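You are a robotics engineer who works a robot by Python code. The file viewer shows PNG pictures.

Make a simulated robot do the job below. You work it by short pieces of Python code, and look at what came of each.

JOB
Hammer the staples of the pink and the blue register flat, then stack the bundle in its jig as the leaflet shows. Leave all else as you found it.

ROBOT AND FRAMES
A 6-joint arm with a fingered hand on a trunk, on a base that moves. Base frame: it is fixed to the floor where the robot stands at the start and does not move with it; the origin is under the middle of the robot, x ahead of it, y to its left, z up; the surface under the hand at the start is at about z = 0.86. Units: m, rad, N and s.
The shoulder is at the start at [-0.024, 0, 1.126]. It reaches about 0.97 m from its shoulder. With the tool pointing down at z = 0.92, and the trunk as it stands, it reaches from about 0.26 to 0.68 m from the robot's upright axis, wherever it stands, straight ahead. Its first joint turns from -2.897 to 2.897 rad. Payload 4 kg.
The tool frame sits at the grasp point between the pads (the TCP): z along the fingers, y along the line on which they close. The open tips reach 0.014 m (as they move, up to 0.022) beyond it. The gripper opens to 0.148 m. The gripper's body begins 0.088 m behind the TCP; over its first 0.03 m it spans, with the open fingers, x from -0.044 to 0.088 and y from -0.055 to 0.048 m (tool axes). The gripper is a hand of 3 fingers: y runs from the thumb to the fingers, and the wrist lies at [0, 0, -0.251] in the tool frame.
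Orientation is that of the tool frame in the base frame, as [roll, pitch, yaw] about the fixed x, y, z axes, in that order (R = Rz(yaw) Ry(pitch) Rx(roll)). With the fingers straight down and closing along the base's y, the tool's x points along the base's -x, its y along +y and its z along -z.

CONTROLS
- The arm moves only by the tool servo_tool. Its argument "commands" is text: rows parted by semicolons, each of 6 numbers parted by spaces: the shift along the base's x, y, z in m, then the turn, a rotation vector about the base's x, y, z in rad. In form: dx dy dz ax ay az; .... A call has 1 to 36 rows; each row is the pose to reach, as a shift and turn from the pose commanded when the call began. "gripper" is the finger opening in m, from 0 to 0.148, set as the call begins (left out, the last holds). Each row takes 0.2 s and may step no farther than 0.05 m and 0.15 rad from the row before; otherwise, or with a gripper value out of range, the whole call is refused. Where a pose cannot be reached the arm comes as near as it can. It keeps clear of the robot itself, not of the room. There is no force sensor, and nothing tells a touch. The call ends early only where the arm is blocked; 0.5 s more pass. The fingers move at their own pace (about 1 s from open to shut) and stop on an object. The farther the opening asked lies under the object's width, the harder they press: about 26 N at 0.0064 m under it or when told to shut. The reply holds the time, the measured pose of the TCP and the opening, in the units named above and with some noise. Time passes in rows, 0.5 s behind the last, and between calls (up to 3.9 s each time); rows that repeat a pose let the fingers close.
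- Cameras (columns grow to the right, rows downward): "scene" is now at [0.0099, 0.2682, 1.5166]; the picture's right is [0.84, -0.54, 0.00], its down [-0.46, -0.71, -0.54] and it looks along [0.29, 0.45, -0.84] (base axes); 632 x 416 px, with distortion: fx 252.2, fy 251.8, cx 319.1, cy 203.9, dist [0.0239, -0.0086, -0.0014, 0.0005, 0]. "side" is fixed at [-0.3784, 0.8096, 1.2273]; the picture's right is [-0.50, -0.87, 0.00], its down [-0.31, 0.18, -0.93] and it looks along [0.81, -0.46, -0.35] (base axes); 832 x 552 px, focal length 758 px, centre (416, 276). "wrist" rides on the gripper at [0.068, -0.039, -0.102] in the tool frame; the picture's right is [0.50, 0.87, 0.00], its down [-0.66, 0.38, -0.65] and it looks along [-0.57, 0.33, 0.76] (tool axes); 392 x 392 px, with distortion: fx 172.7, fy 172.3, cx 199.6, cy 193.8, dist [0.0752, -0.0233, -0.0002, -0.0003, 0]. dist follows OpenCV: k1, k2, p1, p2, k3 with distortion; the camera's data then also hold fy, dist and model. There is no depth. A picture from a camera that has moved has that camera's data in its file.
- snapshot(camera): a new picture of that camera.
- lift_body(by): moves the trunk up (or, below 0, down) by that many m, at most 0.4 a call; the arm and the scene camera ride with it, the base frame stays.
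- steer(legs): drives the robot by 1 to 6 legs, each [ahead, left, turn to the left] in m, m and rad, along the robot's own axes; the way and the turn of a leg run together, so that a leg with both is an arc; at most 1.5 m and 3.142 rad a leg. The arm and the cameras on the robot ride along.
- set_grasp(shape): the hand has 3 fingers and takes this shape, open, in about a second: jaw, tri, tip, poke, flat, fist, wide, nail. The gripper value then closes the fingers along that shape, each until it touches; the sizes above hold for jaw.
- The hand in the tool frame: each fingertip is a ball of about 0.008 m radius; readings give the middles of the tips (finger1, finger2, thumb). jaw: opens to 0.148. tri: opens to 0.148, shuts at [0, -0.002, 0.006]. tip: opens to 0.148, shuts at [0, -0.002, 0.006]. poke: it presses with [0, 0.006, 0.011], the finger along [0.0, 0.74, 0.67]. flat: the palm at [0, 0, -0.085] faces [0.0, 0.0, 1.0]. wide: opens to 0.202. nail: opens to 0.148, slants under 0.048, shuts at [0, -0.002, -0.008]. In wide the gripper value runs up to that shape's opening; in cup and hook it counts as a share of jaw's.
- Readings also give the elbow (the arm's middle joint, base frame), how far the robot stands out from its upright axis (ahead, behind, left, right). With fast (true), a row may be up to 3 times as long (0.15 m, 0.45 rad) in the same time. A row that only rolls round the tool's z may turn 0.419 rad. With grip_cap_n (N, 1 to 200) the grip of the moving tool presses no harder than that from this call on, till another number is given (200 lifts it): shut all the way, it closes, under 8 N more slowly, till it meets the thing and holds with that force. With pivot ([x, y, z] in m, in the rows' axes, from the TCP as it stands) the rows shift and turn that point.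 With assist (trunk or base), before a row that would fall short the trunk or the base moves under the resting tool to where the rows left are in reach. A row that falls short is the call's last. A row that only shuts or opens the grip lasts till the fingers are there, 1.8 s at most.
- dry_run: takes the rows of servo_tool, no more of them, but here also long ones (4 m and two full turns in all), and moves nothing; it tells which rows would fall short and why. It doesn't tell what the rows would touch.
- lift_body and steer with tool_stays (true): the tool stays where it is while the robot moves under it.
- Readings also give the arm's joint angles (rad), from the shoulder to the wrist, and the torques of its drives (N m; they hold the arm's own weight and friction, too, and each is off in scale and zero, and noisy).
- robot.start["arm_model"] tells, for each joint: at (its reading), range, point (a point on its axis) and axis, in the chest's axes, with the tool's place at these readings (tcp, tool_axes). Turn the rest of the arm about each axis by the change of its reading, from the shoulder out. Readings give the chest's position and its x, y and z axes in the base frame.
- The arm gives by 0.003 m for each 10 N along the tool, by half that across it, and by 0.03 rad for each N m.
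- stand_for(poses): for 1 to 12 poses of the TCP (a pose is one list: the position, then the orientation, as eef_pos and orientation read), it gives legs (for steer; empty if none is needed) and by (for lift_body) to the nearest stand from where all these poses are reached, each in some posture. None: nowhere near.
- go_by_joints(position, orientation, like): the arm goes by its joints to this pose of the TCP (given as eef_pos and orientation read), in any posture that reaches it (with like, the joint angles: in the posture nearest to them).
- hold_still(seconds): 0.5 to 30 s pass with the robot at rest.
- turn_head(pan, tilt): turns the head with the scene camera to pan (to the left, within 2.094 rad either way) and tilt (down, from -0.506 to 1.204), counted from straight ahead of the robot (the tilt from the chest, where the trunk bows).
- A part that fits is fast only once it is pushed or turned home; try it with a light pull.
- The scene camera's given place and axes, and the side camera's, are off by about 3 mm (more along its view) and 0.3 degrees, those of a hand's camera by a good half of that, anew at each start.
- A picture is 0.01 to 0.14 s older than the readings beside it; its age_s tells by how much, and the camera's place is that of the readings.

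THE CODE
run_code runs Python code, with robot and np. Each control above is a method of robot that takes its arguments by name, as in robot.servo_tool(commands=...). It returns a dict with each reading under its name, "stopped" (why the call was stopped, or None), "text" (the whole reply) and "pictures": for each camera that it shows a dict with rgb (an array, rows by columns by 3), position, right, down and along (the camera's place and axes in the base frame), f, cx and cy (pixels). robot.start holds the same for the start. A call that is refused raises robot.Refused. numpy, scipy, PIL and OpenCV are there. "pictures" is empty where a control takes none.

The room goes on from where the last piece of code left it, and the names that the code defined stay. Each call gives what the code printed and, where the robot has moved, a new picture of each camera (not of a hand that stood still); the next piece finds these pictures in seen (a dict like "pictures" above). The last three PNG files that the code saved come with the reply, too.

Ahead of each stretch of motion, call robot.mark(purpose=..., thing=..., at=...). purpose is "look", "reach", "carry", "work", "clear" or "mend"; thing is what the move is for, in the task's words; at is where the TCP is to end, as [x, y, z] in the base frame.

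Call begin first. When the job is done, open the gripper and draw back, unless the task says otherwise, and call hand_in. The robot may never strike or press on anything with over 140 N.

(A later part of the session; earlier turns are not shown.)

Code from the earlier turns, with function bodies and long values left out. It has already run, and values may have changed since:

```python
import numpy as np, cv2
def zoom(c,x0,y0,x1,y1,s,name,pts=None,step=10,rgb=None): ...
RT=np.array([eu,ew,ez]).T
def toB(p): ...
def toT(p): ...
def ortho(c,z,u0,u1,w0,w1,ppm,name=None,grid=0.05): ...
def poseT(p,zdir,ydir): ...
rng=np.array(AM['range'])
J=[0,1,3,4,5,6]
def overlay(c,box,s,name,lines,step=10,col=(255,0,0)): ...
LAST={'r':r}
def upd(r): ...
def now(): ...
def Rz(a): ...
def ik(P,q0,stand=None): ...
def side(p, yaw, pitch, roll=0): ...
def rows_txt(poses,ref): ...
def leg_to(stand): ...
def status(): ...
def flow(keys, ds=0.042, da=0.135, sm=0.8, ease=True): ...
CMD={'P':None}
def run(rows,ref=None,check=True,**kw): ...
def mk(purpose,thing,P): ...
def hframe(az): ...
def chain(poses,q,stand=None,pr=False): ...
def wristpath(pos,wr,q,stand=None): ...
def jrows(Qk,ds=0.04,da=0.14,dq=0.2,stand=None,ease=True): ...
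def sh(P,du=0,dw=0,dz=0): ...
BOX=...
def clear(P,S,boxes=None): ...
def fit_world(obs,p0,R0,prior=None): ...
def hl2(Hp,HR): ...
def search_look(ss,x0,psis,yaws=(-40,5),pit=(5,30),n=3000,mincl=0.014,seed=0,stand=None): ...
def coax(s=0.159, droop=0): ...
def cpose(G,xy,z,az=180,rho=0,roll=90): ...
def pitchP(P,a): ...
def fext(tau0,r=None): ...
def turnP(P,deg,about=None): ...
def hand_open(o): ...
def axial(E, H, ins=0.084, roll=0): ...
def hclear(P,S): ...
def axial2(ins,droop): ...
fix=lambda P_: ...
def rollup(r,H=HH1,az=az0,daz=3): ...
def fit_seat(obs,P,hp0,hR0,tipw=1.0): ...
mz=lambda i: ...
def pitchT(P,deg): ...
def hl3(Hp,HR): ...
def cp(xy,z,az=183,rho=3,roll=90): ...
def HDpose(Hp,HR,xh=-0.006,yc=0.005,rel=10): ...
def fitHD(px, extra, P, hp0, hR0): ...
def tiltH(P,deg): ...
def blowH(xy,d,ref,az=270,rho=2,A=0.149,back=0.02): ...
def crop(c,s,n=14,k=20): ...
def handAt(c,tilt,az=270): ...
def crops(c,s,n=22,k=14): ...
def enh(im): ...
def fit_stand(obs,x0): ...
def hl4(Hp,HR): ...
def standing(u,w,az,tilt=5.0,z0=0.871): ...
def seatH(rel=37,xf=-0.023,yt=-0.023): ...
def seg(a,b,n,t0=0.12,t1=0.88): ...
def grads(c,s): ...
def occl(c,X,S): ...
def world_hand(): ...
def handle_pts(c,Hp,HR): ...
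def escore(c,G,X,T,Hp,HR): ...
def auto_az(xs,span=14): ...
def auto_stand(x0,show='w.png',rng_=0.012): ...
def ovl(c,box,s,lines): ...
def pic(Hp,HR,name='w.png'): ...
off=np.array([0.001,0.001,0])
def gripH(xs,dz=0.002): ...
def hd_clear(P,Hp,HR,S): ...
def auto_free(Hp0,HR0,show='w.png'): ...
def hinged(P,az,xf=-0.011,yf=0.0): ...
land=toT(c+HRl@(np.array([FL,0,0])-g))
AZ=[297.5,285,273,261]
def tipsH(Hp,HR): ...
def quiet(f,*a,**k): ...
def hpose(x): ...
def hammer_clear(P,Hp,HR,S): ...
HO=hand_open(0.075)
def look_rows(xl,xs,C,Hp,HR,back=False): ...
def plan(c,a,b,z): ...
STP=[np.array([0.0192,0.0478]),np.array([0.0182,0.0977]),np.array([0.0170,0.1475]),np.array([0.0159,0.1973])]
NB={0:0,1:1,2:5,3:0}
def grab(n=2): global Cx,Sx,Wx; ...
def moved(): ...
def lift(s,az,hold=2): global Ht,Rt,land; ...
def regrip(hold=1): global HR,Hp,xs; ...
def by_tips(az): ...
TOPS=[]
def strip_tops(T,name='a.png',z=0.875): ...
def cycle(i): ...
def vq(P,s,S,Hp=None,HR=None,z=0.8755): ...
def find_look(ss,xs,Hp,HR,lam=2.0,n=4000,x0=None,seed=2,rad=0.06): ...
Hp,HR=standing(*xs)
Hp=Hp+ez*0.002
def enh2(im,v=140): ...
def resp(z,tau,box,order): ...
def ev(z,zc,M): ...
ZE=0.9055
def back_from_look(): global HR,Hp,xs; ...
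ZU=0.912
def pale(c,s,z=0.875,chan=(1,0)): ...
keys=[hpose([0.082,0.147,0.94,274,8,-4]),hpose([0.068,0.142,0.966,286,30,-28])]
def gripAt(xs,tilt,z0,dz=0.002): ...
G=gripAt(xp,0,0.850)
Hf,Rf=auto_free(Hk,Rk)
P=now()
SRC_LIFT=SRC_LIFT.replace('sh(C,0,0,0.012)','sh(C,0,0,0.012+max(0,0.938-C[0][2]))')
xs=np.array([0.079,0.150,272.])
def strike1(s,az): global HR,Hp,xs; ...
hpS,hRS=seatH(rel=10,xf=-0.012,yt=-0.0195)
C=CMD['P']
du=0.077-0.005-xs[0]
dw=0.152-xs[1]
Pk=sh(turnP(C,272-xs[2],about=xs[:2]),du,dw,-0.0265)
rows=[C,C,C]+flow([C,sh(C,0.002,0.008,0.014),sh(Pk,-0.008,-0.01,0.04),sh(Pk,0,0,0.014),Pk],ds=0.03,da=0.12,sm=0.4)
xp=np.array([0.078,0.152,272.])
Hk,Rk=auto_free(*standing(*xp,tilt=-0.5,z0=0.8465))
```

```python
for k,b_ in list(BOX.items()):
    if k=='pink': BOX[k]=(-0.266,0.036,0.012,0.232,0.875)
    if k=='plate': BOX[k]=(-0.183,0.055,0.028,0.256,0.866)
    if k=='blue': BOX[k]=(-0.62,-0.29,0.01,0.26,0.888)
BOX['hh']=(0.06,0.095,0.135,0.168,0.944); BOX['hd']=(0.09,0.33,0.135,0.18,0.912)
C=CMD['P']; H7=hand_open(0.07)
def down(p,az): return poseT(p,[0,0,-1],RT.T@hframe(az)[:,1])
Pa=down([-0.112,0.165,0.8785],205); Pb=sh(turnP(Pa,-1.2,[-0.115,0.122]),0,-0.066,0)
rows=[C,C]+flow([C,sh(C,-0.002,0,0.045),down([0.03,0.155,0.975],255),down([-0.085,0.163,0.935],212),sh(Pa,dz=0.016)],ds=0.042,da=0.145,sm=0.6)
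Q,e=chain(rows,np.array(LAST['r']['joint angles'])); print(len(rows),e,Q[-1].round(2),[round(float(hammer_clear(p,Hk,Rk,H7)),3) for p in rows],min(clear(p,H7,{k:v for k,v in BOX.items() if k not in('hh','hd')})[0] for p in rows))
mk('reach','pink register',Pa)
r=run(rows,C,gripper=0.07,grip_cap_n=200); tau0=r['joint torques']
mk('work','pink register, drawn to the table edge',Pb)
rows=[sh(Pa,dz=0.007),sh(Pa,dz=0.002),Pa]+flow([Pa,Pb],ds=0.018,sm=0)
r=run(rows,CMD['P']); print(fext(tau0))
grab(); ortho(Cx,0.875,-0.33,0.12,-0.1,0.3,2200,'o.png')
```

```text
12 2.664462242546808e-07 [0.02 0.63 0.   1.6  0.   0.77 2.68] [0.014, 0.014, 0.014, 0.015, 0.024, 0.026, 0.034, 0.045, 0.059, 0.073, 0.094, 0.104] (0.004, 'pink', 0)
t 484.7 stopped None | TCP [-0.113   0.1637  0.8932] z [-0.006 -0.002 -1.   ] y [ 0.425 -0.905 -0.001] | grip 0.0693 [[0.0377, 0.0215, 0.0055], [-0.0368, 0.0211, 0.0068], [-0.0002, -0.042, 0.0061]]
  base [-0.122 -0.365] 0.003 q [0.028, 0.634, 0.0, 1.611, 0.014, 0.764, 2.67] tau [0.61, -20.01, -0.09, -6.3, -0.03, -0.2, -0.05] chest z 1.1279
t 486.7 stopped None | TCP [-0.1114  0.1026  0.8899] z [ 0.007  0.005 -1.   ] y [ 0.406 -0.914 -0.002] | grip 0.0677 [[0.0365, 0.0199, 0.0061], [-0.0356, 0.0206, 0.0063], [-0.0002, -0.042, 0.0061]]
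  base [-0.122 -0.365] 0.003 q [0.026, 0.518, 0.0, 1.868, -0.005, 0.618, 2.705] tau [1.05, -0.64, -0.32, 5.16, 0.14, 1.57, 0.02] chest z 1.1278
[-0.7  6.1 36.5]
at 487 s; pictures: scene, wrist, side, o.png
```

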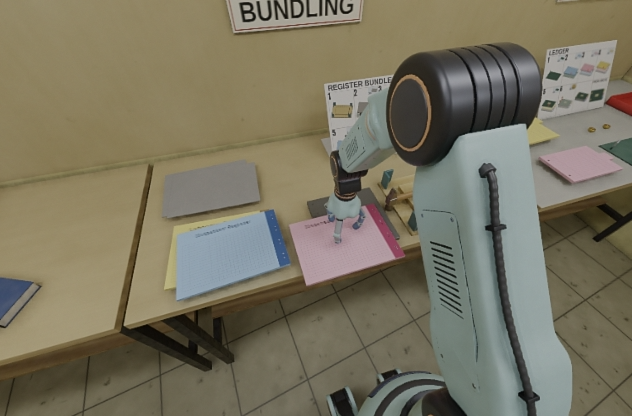

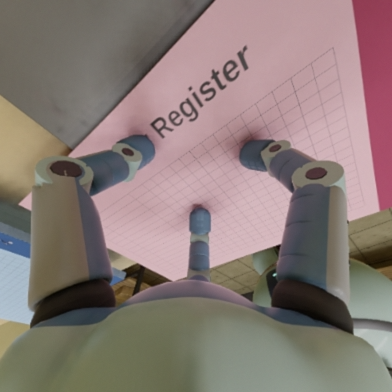

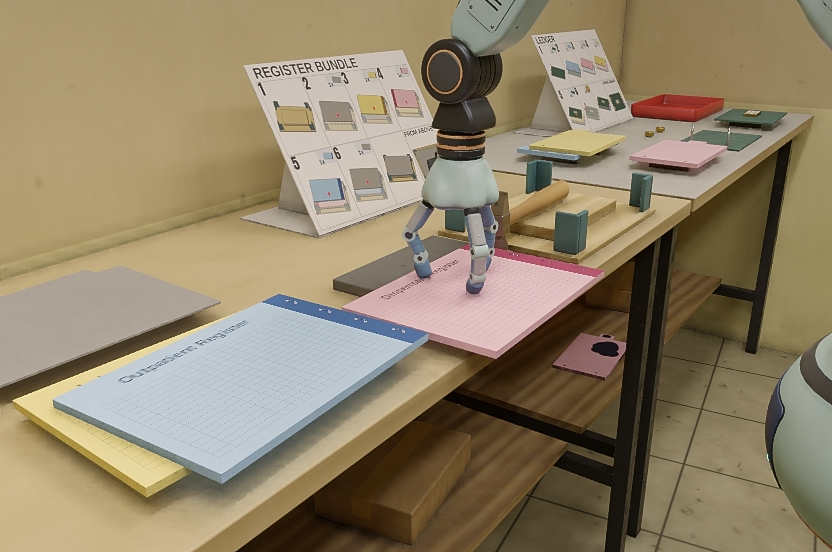

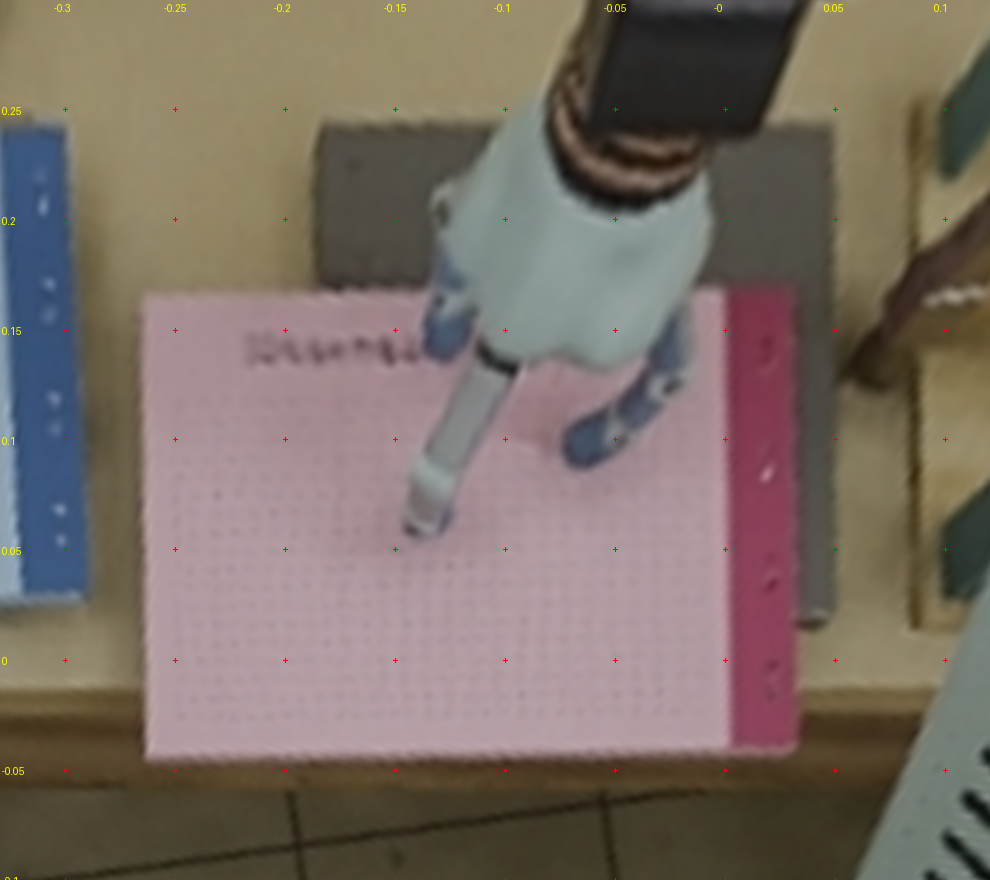

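```python
C=CMD['P']; c0=np.array([-0.115,0.064])
Ps=down([c0[0],c0[1],0.880],204)
mk('work','turn the pink register spine left',Ps)
r=run([sh(C,dz=0.012),sh(C,0,-0.002,0.02)],C)
r=run([sh(Ps,0,0.018,0.02),sh(Ps,0,0.003,0.018),sh(Ps,dz=0.013),sh(Ps,dz=0.005),Ps],CMD['P'],gripper=0.135); print(fext(tau0))
def spinP(a,c): return down([c[0],c[1],0.880],204+a)
rows=[spinP(a,c0+np.array([0.007,0.002])*min(1,a/25)) for a in (3,9,16,23,30)]
r=run(rows,Ps); print(fext(tau0))
grab(); ortho(Cx,0.875,-0.33,0.12,-0.14,0.3,2000,'o.png')
```

```text
t 487.9 stopped None | TCP [-0.113   0.096   0.8968] z [-0.002  0.003 -1.   ] y [ 0.404 -0.915 -0.004] | grip 0.0728 [[0.0371, 0.0244, 0.0065], [-0.0418, 0.0256, 0.0067], [-0.0001, -0.0439, 0.0059]]
  base [-0.122 -0.365] 0.003 q [0.03, 0.494, 0.0, 1.885, 0.012, 0.625, 2.69] tau [0.25, -17.26, -0.27, -5.58, -0.02, -0.21, -0.02] chest z 1.1287
t 489.4 stopped None | TCP [-0.1168  0.0655  0.8869] z [ 0.002 -0.003 -1.   ] y [ 0.406 -0.914  0.004] | grip 0.134 [[0.0646, 0.038, 0.0064], [-0.0649, 0.0389, 0.006], [0.0002, -0.0762, 0.005]]
  base [-0.122 -0.365] 0.003 q [0.023, 0.464, 0.0, 1.991, 0.002, 0.555, 2.705] tau [0.44, -4.01, -0.27, 0.34, -0.12, -0.32, 0.07] chest z 1.1288
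[ 0.1 -1.6 35.8]
t 490.9 stopped None | TCP [-0.1087  0.0662  0.8906] z [ 0.002  0.001 -1.   ] y [ 0.8   -0.599  0.   ] | grip 0.129 [[0.0553, 0.0326, 0.0072], [-0.056, 0.0307, 0.0075], [0.0001, -0.0628, 0.0077]]
  base [-0.122 -0.365] 0.003 q [0.04, 0.459, 0.0, 1.988, 0.009, 0.56, 2.171] tau [-0.67, -1.9, -0.48, 1.31, -0.02, -0.39, -0.33] chest z 1.1287
[ 2.2 -2.  40.4]
at 491 s; pictures: scene, wrist, side, o.png
```

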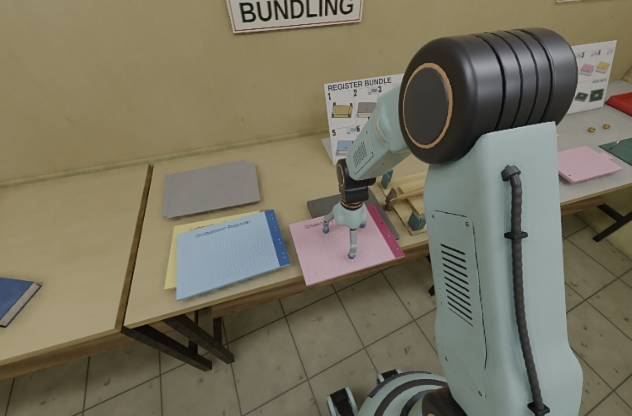

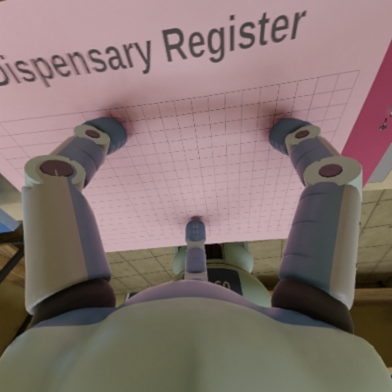

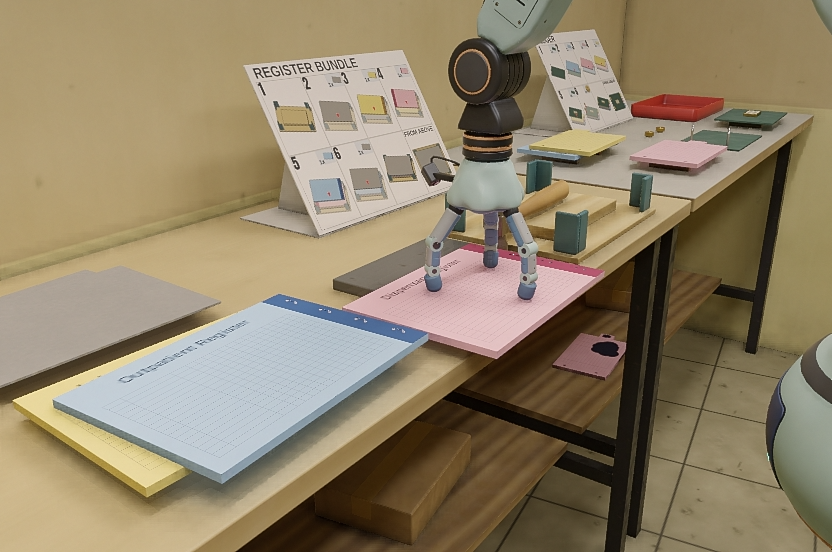

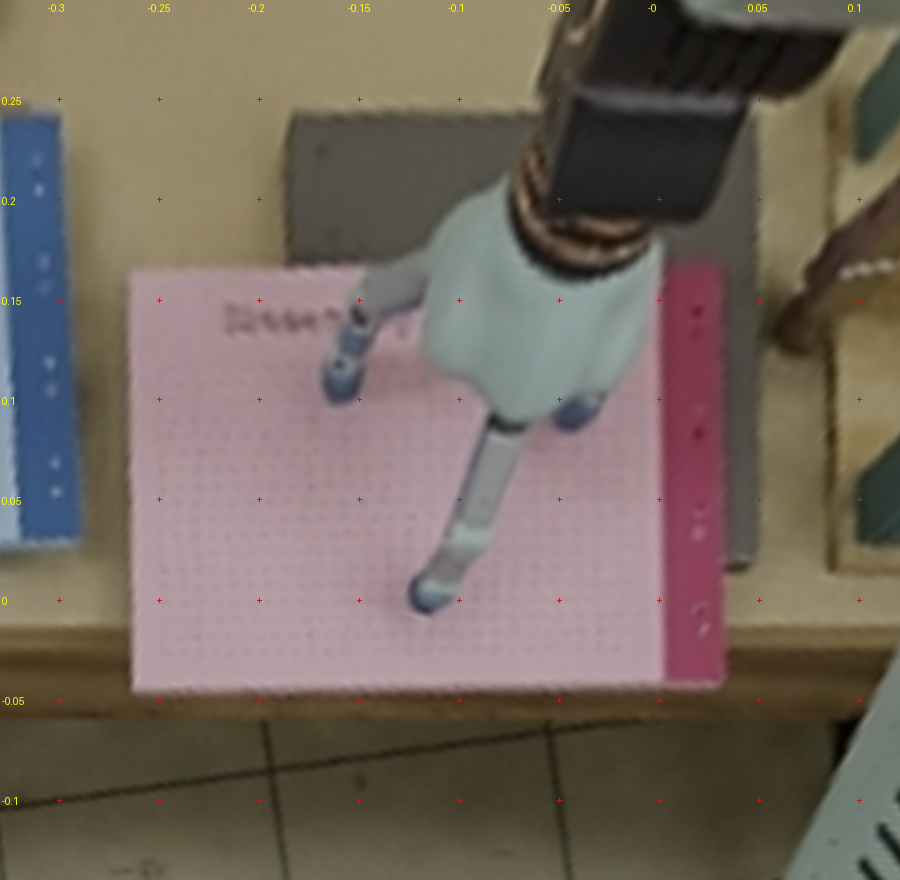

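```python
print(rng)
def pinch(tip,yaw,pitch,roll=0):
    # pose whose pinch point (between the tips, on the sheet's mid-plane) is at tip
    R=side([0,0,0],yaw,pitch,roll)[1]; return toB(tip)-R@np.array([0,-0.004,0.005]),R
def margin(q): return np.minimum(q[J]-rng[J,0],rng[J,1]-q[J])
keysQ=[pinch([-0.115,-0.07,0.871],0,10),pinch([-0.115,-0.015,0.871],0,10),pinch([-0.115,0.0,1.05],0,10),pinch([-0.3,0.0,1.07],45,15),pinch([-0.5,0.02,1.07],90,22),pinch([-0.7,0.07,1.06],135,26),pinch([-0.795,0.12,1.03],180,28),pinch([-0.795,0.16,0.96],180,28),pinch([-0.795,0.13,0.872],180,27),pinch([-0.795,0.19,0.872],180,27)]
for su in (-0.7,-0.62,-0.54):
    for sw in (-0.36,-0.30,-0.24):
        st=(su,sw,0.0); q=np.array([-1.3,0.6,0,1.9,1.8,1.4,0.]); out=[];E=[]
        for P in keysQ:
            q,e=ik(P,q,st); out.append(q); E.append(e)
        out=np.array(out); print(st,np.round(max(E),3),np.array([margin(q) for q in out]).min(0).round(2),out[1].round(2),out[-4].round(2),out[-2].round(2))
```

```text
[[-2.86234  2.86234]
 [-1.46608  2.05949]
 [ 0.       0.     ]
 [ 0.03491  2.56563]
 [-2.86234  2.86234]
 [-2.00713  2.00713]
 [-3.00197  3.00197]]
(-0.7, -0.36, 0.0) 0.206 [1.44 0.75 0.56 1.12 0.   2.19] [1.33 1.31 0.   1.21 1.74 1.4  0.62] [-0.12  0.91  0.    1.01  0.13  2.01  0.15] [-0.12  1.27  0.    0.71  0.12  2.01  0.13]
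(-0.7, -0.3, 0.0) 0.114 [1.34 0.75 0.68 1.2  0.   2.22] [1.43 1.3  0.   1.26 1.67 1.46 0.58] [-0.14  0.85  0.    1.15  0.13  2.01  0.14] [-0.13  1.24  0.    0.83  0.12  2.01  0.13]
(-0.7, -0.24, 0.0) 0.027 [1.24 0.73 0.79 1.28 0.   2.25] [1.53 1.31 0.   1.27 1.58 1.51 0.56] [-0.15  0.78  0.    1.3   0.14  2.    0.15] [-0.14  1.11  0.    1.14  0.12  1.85  0.12]
(-0.62, -0.36, 0.0) 0.212 [1.47 0.74 0.52 1.05 0.   2.38] [1.29 1.18 0.   1.57 1.81 1.43 0.38] [-0.23  0.94  0.    0.96  0.24  2.01  0.27] [-0.22  1.29  0.    0.66  0.22  2.01  0.25]
(-0.62, -0.3, 0.0) 0.123 [1.35 0.77 0.62 1.15 0.   2.41] [1.41 1.18 0.   1.61 1.71 1.47 0.35] [-0.25  0.88  0.    1.09  0.25  2.01  0.27] [-0.24  1.26  0.    0.77  0.23  2.01  0.24]
(-0.62, -0.24, 0.0) 0.041 [1.23 0.79 0.59 1.26 0.   2.44] [1.52 1.19 0.   1.63 1.6  1.51 0.33] [-0.28  0.82  0.    1.22  0.25  2.01  0.27] [-0.26  1.16  0.    1.04  0.23  1.89  0.22]
(-0.54, -0.36, 0.0) 0.225 [1.5  0.71 0.44 0.98 0.   2.36] [1.25 1.1  0.   1.86 1.88 1.47 0.18] [-0.33  0.98  0.    0.86  0.35  2.01  0.4 ] [-0.31  1.33  0.    0.57  0.33  2.01  0.37]
(-0.54, -0.3, 0.0) 0.139 [1.36 0.73 0.5  1.1  0.   2.46] [1.38 1.11 0.   1.9  1.76 1.5  0.13] [-0.36  0.93  0.    0.99  0.35  2.01  0.4 ] [-0.34  1.3   0.    0.68  0.33  2.01  0.37]
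(-0.54, -0.24, 0.0) 0.061 [1.22 0.76 0.39 1.24 0.   2.54] [1.51 1.12 0.   1.91 1.63 1.52 0.11] [-0.39  0.88  0.    1.11  0.36  2.01  0.4 ] [-0.38  1.25  0.    0.84  0.33  1.96  0.35]
at 491 s; pictures: none, as the robot has not moved
```

```python
C=CMD['P']
mk('work','pink register, drawn to the table edge',sh(C,0,-0.013,0))
rows=[sh(C,0,-0.006,0),sh(C,0,-0.014,0),sh(C,0,-0.014,0.004),sh(C,0,-0.014,0.018),sh(C,0,-0.02,0.05),sh(C,0,-0.025,0.075)]
r=run(rows,C)
S1=(-0.45,-0.58,0.0)
mk('reach','pink register',pinch([-0.115,-0.08,0.871],0,10))
upd(robot.steer(legs=[leg_to(S1)])); CMD['P']=now(); status()
grab(4); ortho(Cx,0.875,-0.45,0.15,-0.12,0.3,1800,'o.png'); ortho(Sx,0.875,-0.45,0.15,-0.12,0.3,1800,'o2.png'); ortho(Cx,0.85,-1.25,-0.45,-0.1,0.7,1300,'o3.png')
```

```text
t 492.8 stopped None | TCP [-0.1073  0.0413  0.9531] z [-0.002 -0.002 -1.   ] y [ 0.808 -0.59  -0.001] | grip 0.132 [[0.0648, 0.036, 0.0055], [-0.0652, 0.0381, 0.0058], [-0.0002, -0.075, 0.0051]]
  base [-0.122 -0.365] 0.003 q [0.045, 0.283, 0.0, 2.054, 0.012, 0.67, 2.15] tau [0.76, -13.08, -0.39, -6.41, -0.03, 0.01, -0.06] chest z 1.1287
t 496.5 stopped None | TCP [-0.4246 -0.1729  0.9526] z [-0.    -0.003 -1.   ] y [ 0.806 -0.591  0.002] | grip 0.132 [[0.0648, 0.036, 0.0055], [-0.0652, 0.0381, 0.0058], [-0.0002, -0.075, 0.0051]]
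  base [-0.446 -0.58 ] 0.0 q [0.045, 0.284, 0.0, 2.054, 0.012, 0.67, 2.15] tau [0.41, -14.03, -0.24, -6.14, -0.12, -0.08, 0.0] chest z 1.1278
at 496 s; pictures: scene, wrist, side, o.png, o2.png, o3.png
```

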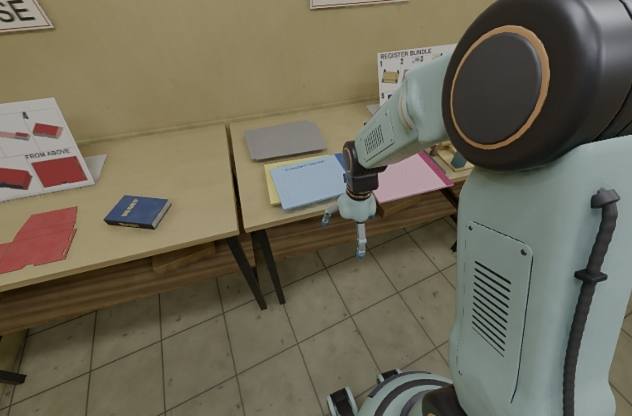

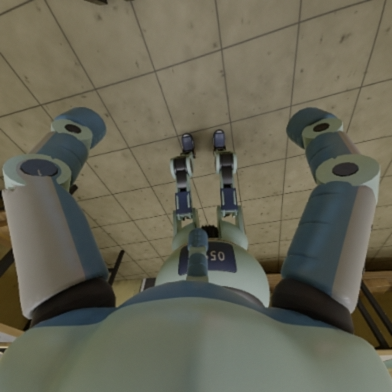

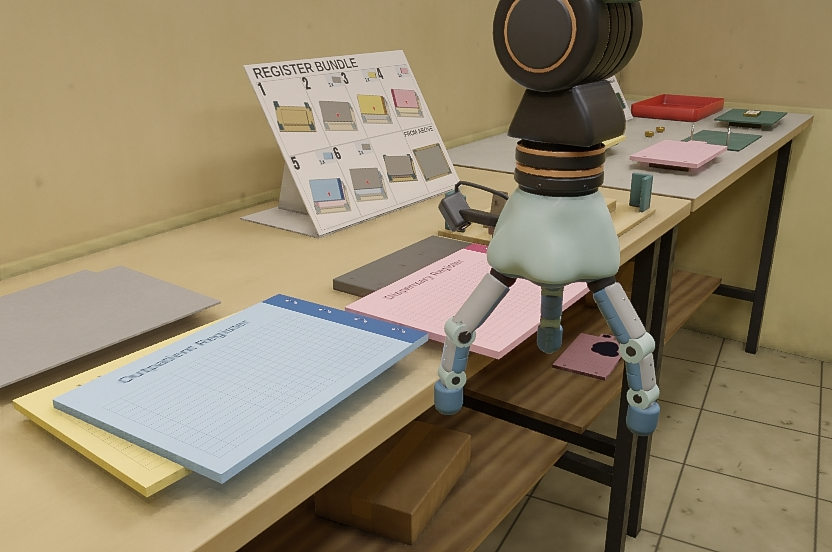

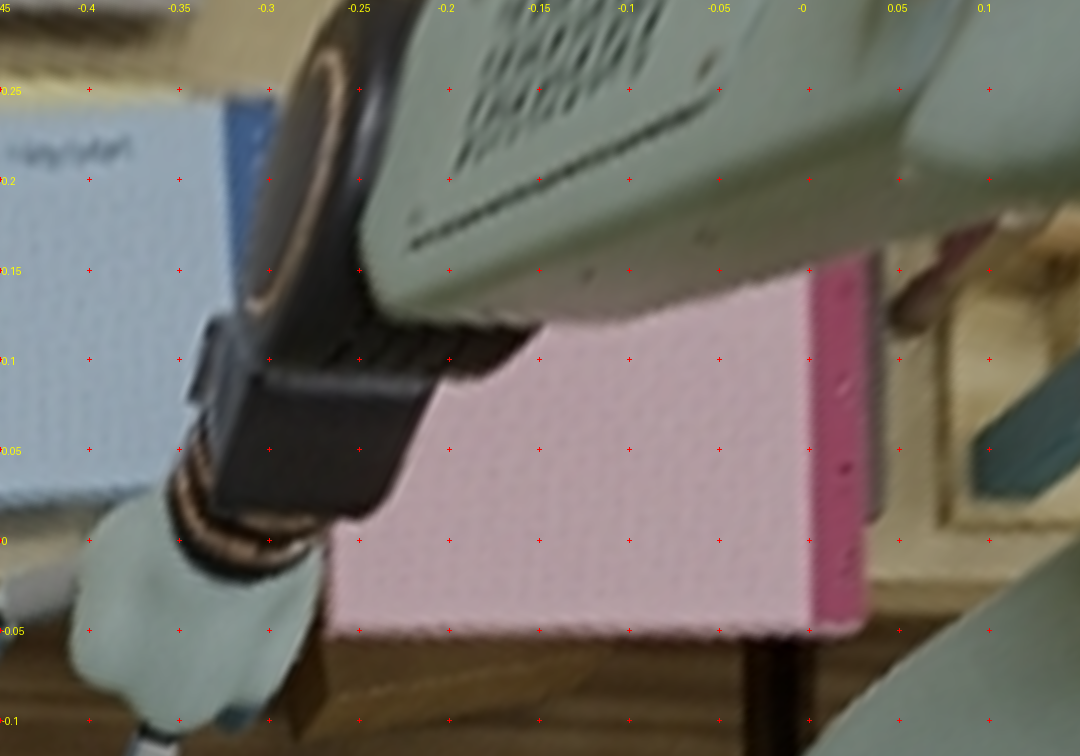

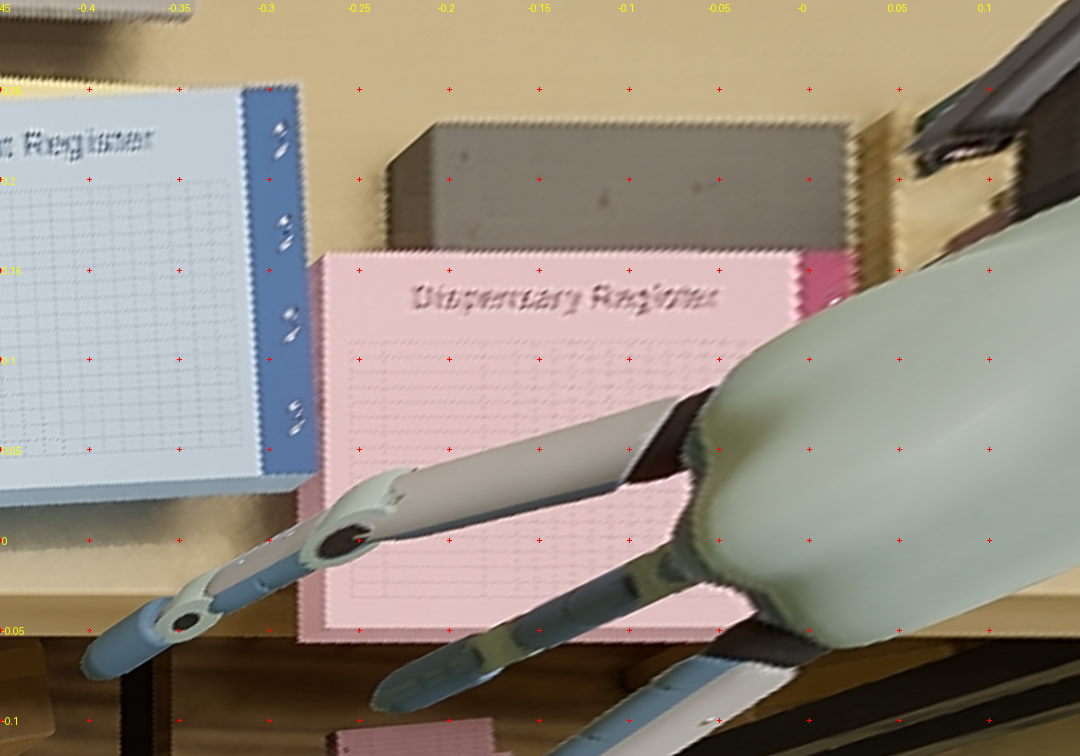

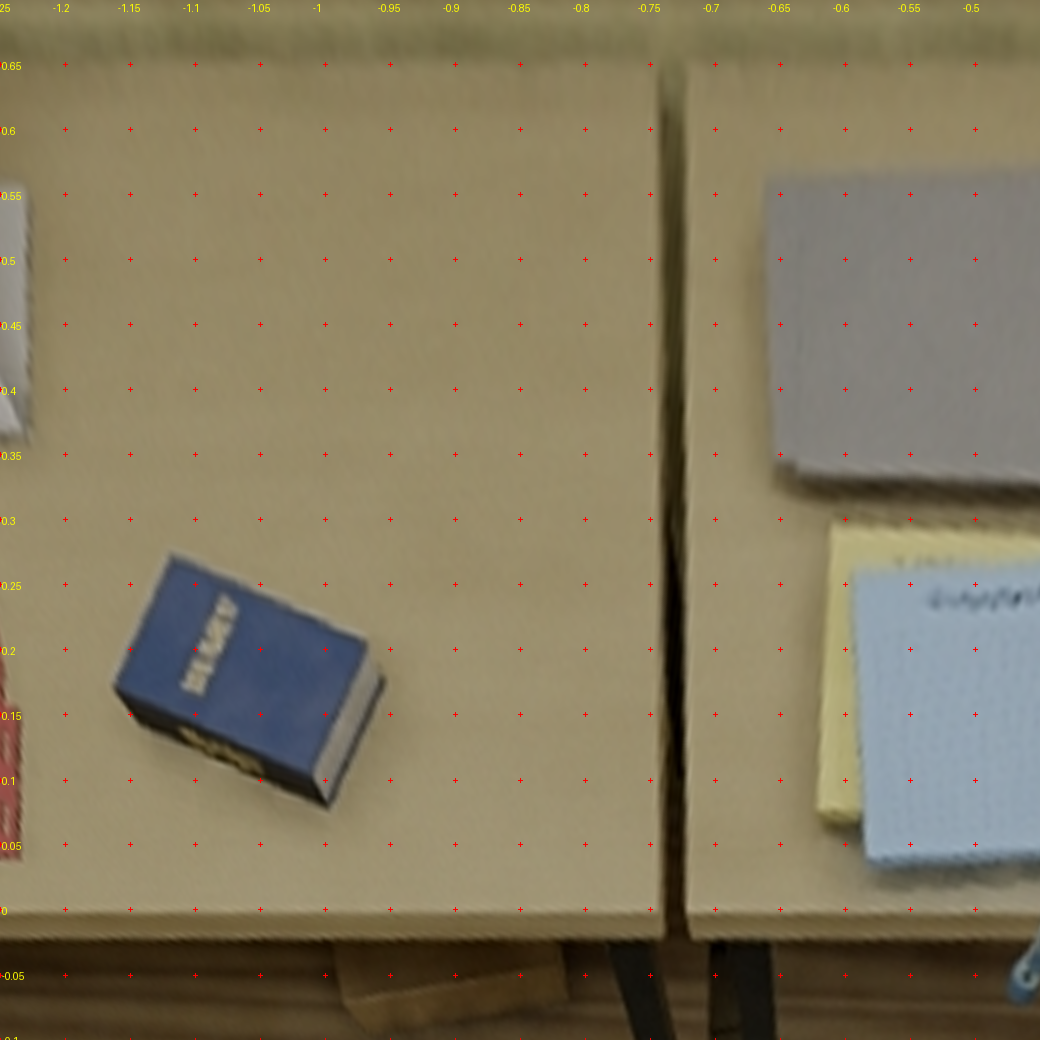

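```python
BOX['pink']=(-0.267,0.031,-0.048,0.162,0.875); BOX['ltab']=(-1.6,-0.72,0,0.66,0.85); BOX['diary']=(-1.16,-0.955,0.08,0.25,0.88); BOX['yel']=(-0.625,-0.315,0.04,0.265,0.88); BOX['grey']=(-0.66,-0.33,0.30,0.54,0.876)
q0=np.array(LAST['r']['joint angles']); H5=hand_open(0.05)
Pp=pinch([-0.118,-0.085,0.8675],0,10); qe,e=ik(Pp,np.array([0.8,1.1,0,1.9,2.3,1.2,0.1])); print(qe.round(2),e)
pk=np.array([toT(CMD['P'][0]),[-0.36,-0.17,0.945],[-0.25,-0.15,0.91],[-0.15,-0.125,0.877],toT(Pp[0])])
wr=np.array([q0[4:],[0.65,0.6,1.65],[1.45,0.75,0.95],[2.05,1.1,0.35],qe[4:]])
Ps_,Qk=wristpath(pk,wr,q0); Qk[0]=q0; Qk[-1]=qe
rows,Q=jrows(Qk,ds=0.045,da=0.143,dq=0.24); print(len(rows),[clear(p,hand_open(0.09) if i<4 else H5)[0][:2] for i,p in enumerate(rows)]); print(Qk.round(2))
print(robot.dry_run(commands=rows_txt(rows,CMD['P']))['text'][:400])
```

```text
[0.84 1.04 0.   1.93 2.29 1.42 0.13] 1.8101240313841345e-07
15 [(0.1511, 'pink'), (0.1431, 'pink'), (0.136, 'pink'), (0.125, 'pink'), (0.1206, 'pink'), (0.1097, 'pink'), (0.0917, 'pink'), (0.0803, 'pink'), (0.0723, 'pink'), (0.0663, 'pink'), (0.0607, 'pink'), (0.0527, 'pink'), (0.0419, 'pink'), (0.0319, 'pink'), (0.0279, 'pink')]
[[0.04 0.28 0.   2.05 0.01 0.67 2.15]
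 [0.37 0.3  0.   2.12 0.65 0.6  1.65]
 [0.72 0.52 0.   2.12 1.45 0.75 0.95]
 [0.87 0.82 0.   2.07 2.05 1.1  0.35]
 [0.84 1.04 0.   1.93 2.29 1.42 0.13]]
every row is in reach
fingertips at the last pose, as now bent (base frame): [[0.246, 0.173, 0.827], [0.192, 0.291, 0.826], [0.236, 0.239, 0.938]]
at 496 s; pictures: scene, wrist, side
```

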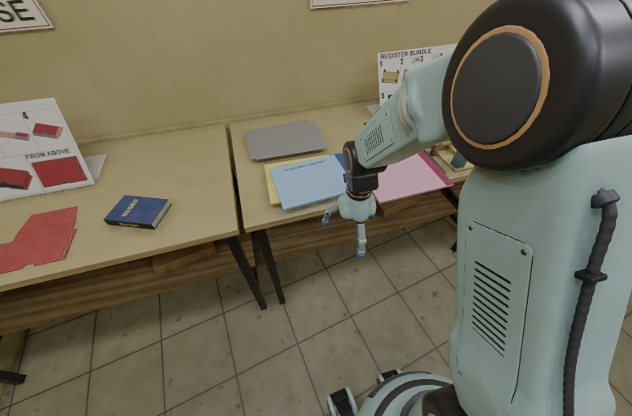

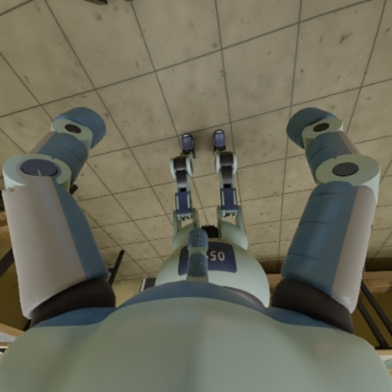

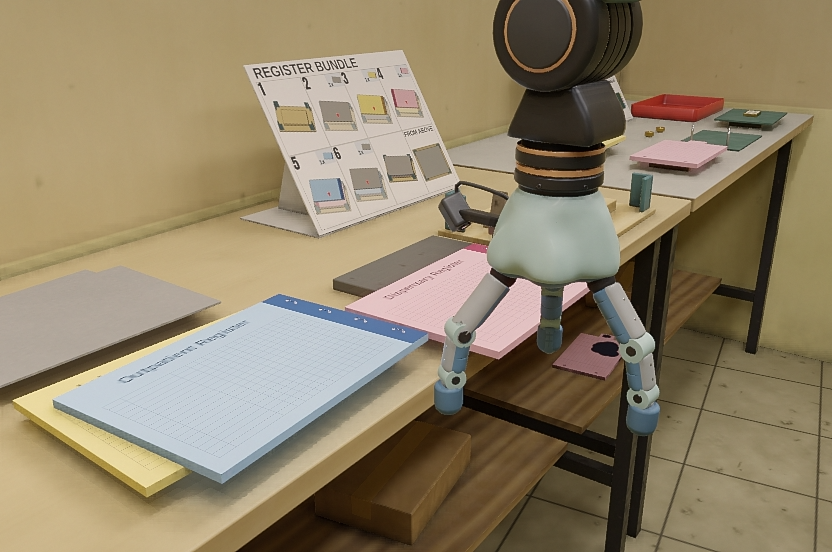

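```python
r=run(rows,CMD['P'],gripper=0.05)
grab(4)
def rect(c,yaw,z,a=0.1485,b=0.105):
    R=Rz(np.radians(yaw))[:2,:2]; return [[*(np.array(c[:2])+R@np.array(p)),z] for p in ((-a,-b),(a,-b),(a,b),(-a,b),(-a,-b))]
L=[rect([-0.118,0.057],0,0.8745),rect([-0.118,0.057],0,0.866)]
overlay(Wx,(0,0,392,392),3,'w.png',L,step=20); overlay(Sx,(440,230,700,400),4,'s.png',L,step=20)
```

```text
t 499.8 stopped None | TCP [-0.1161 -0.0925  0.8644] z [ 0.     0.985 -0.171] y [ 0.003 -0.171 -0.985] | grip 0.0496 [[0.0281, 0.0165, 0.0053], [-0.0284, 0.0174, 0.0057], [-0.0001, -0.0329, 0.0062]]
  base [-0.446 -0.58 ] 0.0 q [0.841, 1.045, 0.0, 1.93, 2.288, 1.424, 0.12] tau [1.98, -20.0, -0.21, -2.76, 0.11, 1.05, -0.06] chest z 1.1278
at 500 s; pictures: scene, wrist, side, w.png, s.png
```

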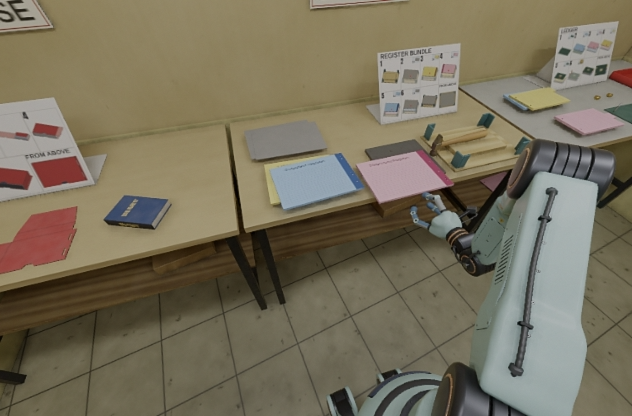

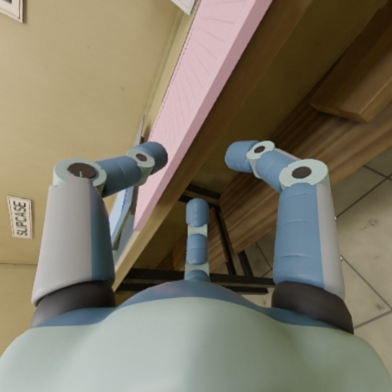

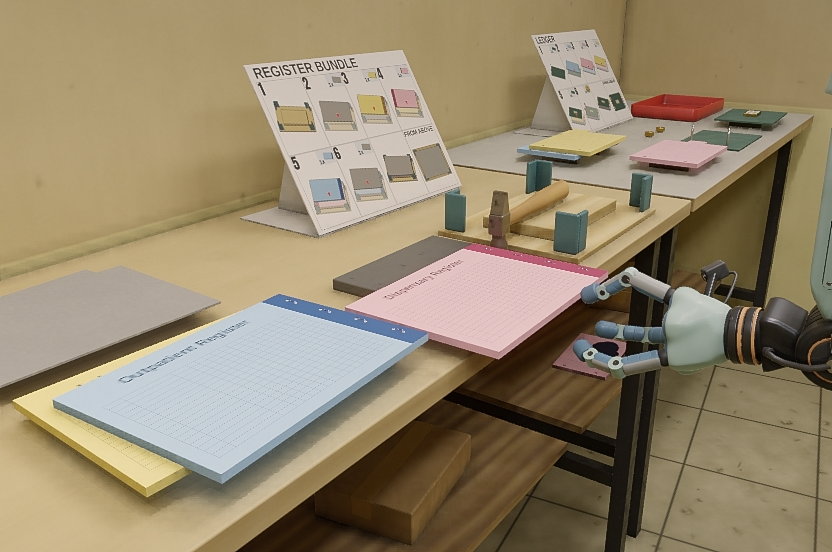

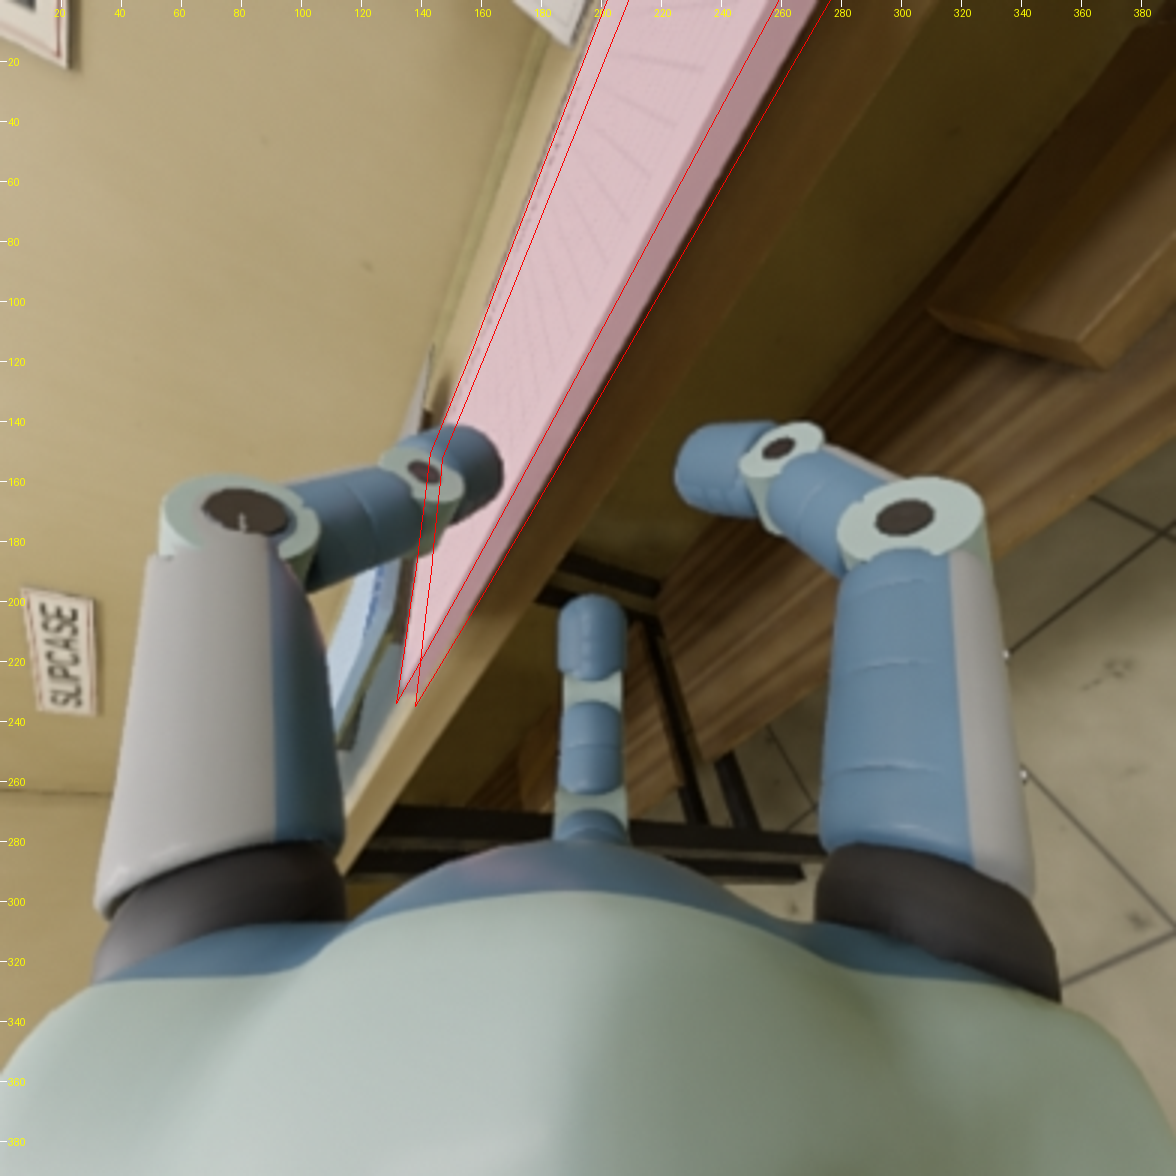

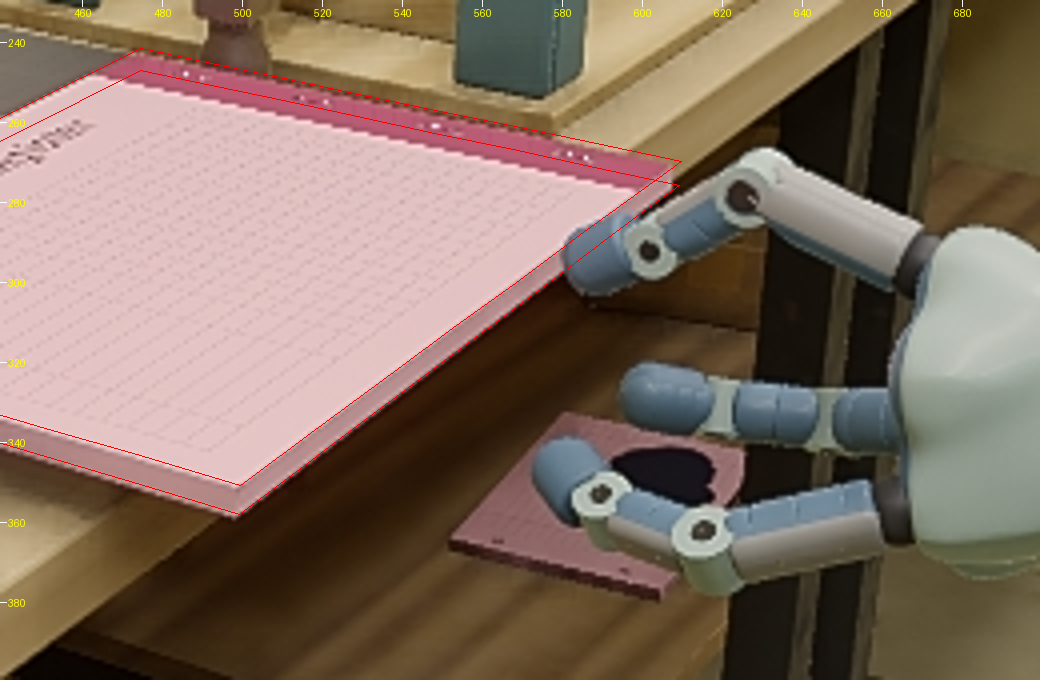

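```python
C=CMD['P']; Pg=pinch([-0.1205,-0.0135,0.8705],0,10)
mk('reach','pink register',Pg)
r=run(flow([C,sh(Pg,0,-0.03,-0.003),Pg],ds=0.028,sm=0.4),C); tau0=r['joint torques']
r=run([Pg,Pg,Pg],Pg,gripper=0.0); print(fext(tau0))
mk('carry','pink register',sh(Pg,0,0.008,0.05))
r=run([sh(Pg,0,0,0.006),sh(Pg,0,0.002,0.02),sh(Pg,0,0.005,0.038),sh(Pg,0,0.008,0.05)],Pg); print(fext(tau0))
grab(4); zoom(Sx,320,200,720,400,3,'s.png',step=20)
```

```text
t 500.9 stopped None | TCP [-0.1219 -0.0204  0.8686] z [ 0.     0.985 -0.171] y [ 0.002 -0.171 -0.985] | grip 0.0496 [[0.0281, 0.0165, 0.0053], [-0.0284, 0.0174, 0.0057], [-0.0001, -0.0329, 0.0062]]
  base [-0.446 -0.58 ] 0.0 q [0.728, 1.056, 0.0, 1.778, 2.382, 1.307, 0.208] tau [2.17, -20.75, -0.09, -3.66, 0.2, 0.9, -0.07] chest z 1.1278
t 503.2 stopped None | TCP [-0.1211 -0.0192  0.8677] z [ 0.001  0.985 -0.174] y [ 0.003 -0.174 -0.985] | grip 0.0053 [[0.0053, 0.005, 0.0086], [-0.0069, 0.005, 0.0064], [-0.0001, -0.0159, 0.0056]]
  base [-0.446 -0.58 ] 0.0 q [0.726, 1.056, 0.0, 1.78, 2.384, 1.306, 0.206] tau [2.1, -22.31, -0.4, -4.92, 0.35, 1.52, 0.0] chest z 1.1278
[-0.6 -1.8 -1.8]
t 504.7 stopped None | TCP [-0.1216 -0.0126  0.9167] z [ 0.001  0.985 -0.175] y [-0.001 -0.175 -0.985] | grip 0.0064 [[0.0046, 0.0043, 0.0064], [-0.0057, 0.0034, 0.0052], [-0.0004, -0.0145, 0.0063]]
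  base [-0.446 -0.58 ] 0.0 q [0.724, 0.934, 0.0, 1.834, 2.372, 1.255, 0.258] tau [2.06, -23.28, -0.13, -5.84, 0.51, 2.03, 0.05] chest z 1.1278
[-1.  -2.9 -3.2]
at 505 s; pictures: scene, wrist, side, s.png
```

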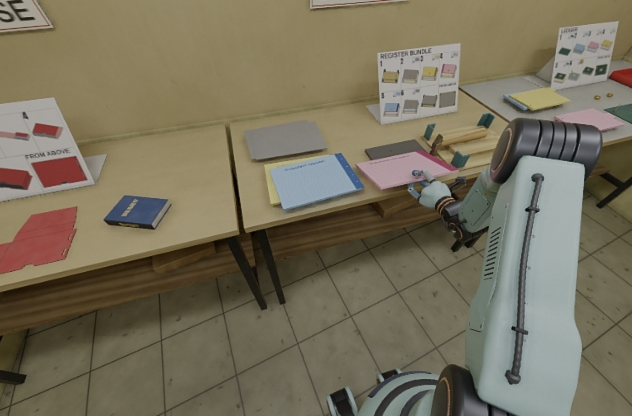

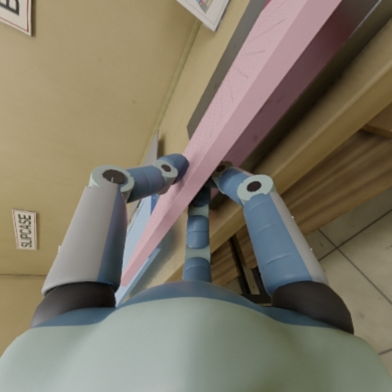

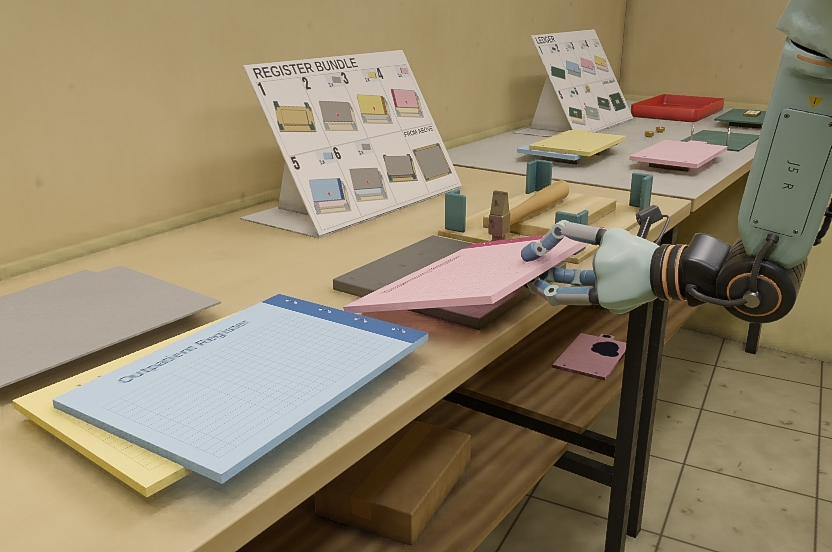

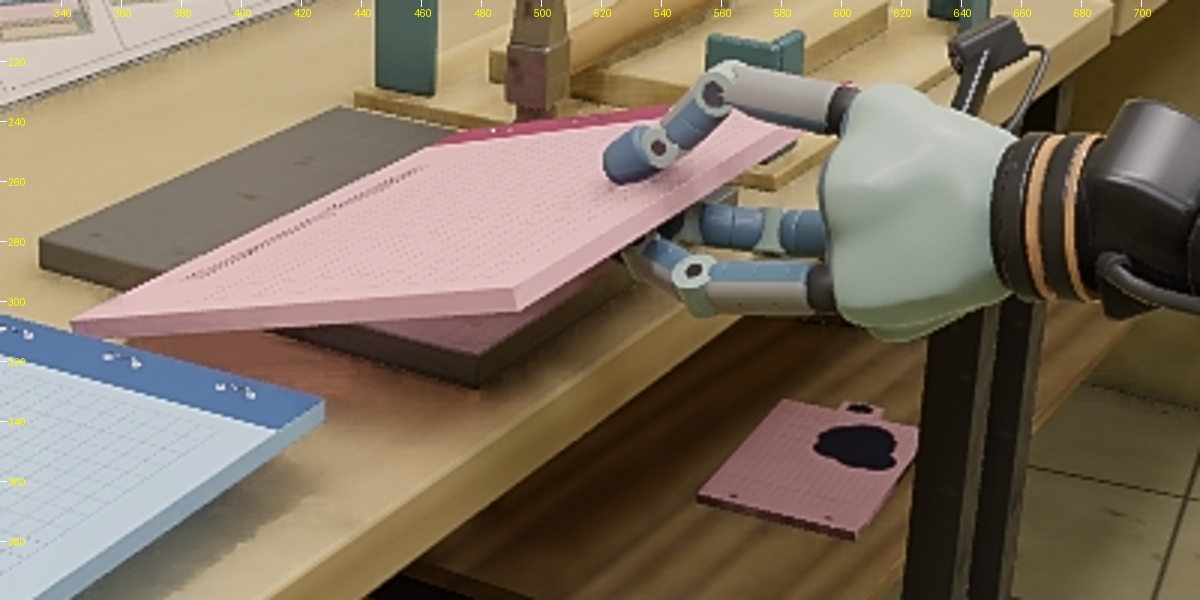

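```python
C=CMD['P']
rows=flow([C,sh(Pg,0,0.018,0.085),sh(Pg,0,0.035,0.135)],ds=0.02,sm=0.4)
r=run(rows,C); print(fext(tau0))
grab(4); zoom(Sx,320,130,720,370,3,'s.png',step=20)
```

```text
t 506.3 stopped None | TCP [-0.1203  0.0138  1.0023] z [ 0.     0.985 -0.173] y [-0.003 -0.173 -0.985] | grip 0.0063 [[0.0032, 0.0053, 0.0057], [-0.0057, 0.0034, 0.0052], [0.0003, -0.0159, 0.0057]]
  base [-0.446 -0.58 ] 0.0 q [0.707, 0.756, 0.0, 1.838, 2.342, 1.126, 0.387] tau [2.58, -22.05, -0.07, -7.53, 0.69, 2.31, -0.1] chest z 1.1278
[-4.3 -8.1 -1.2]
at 506 s; pictures: scene, wrist, side, s.png
```

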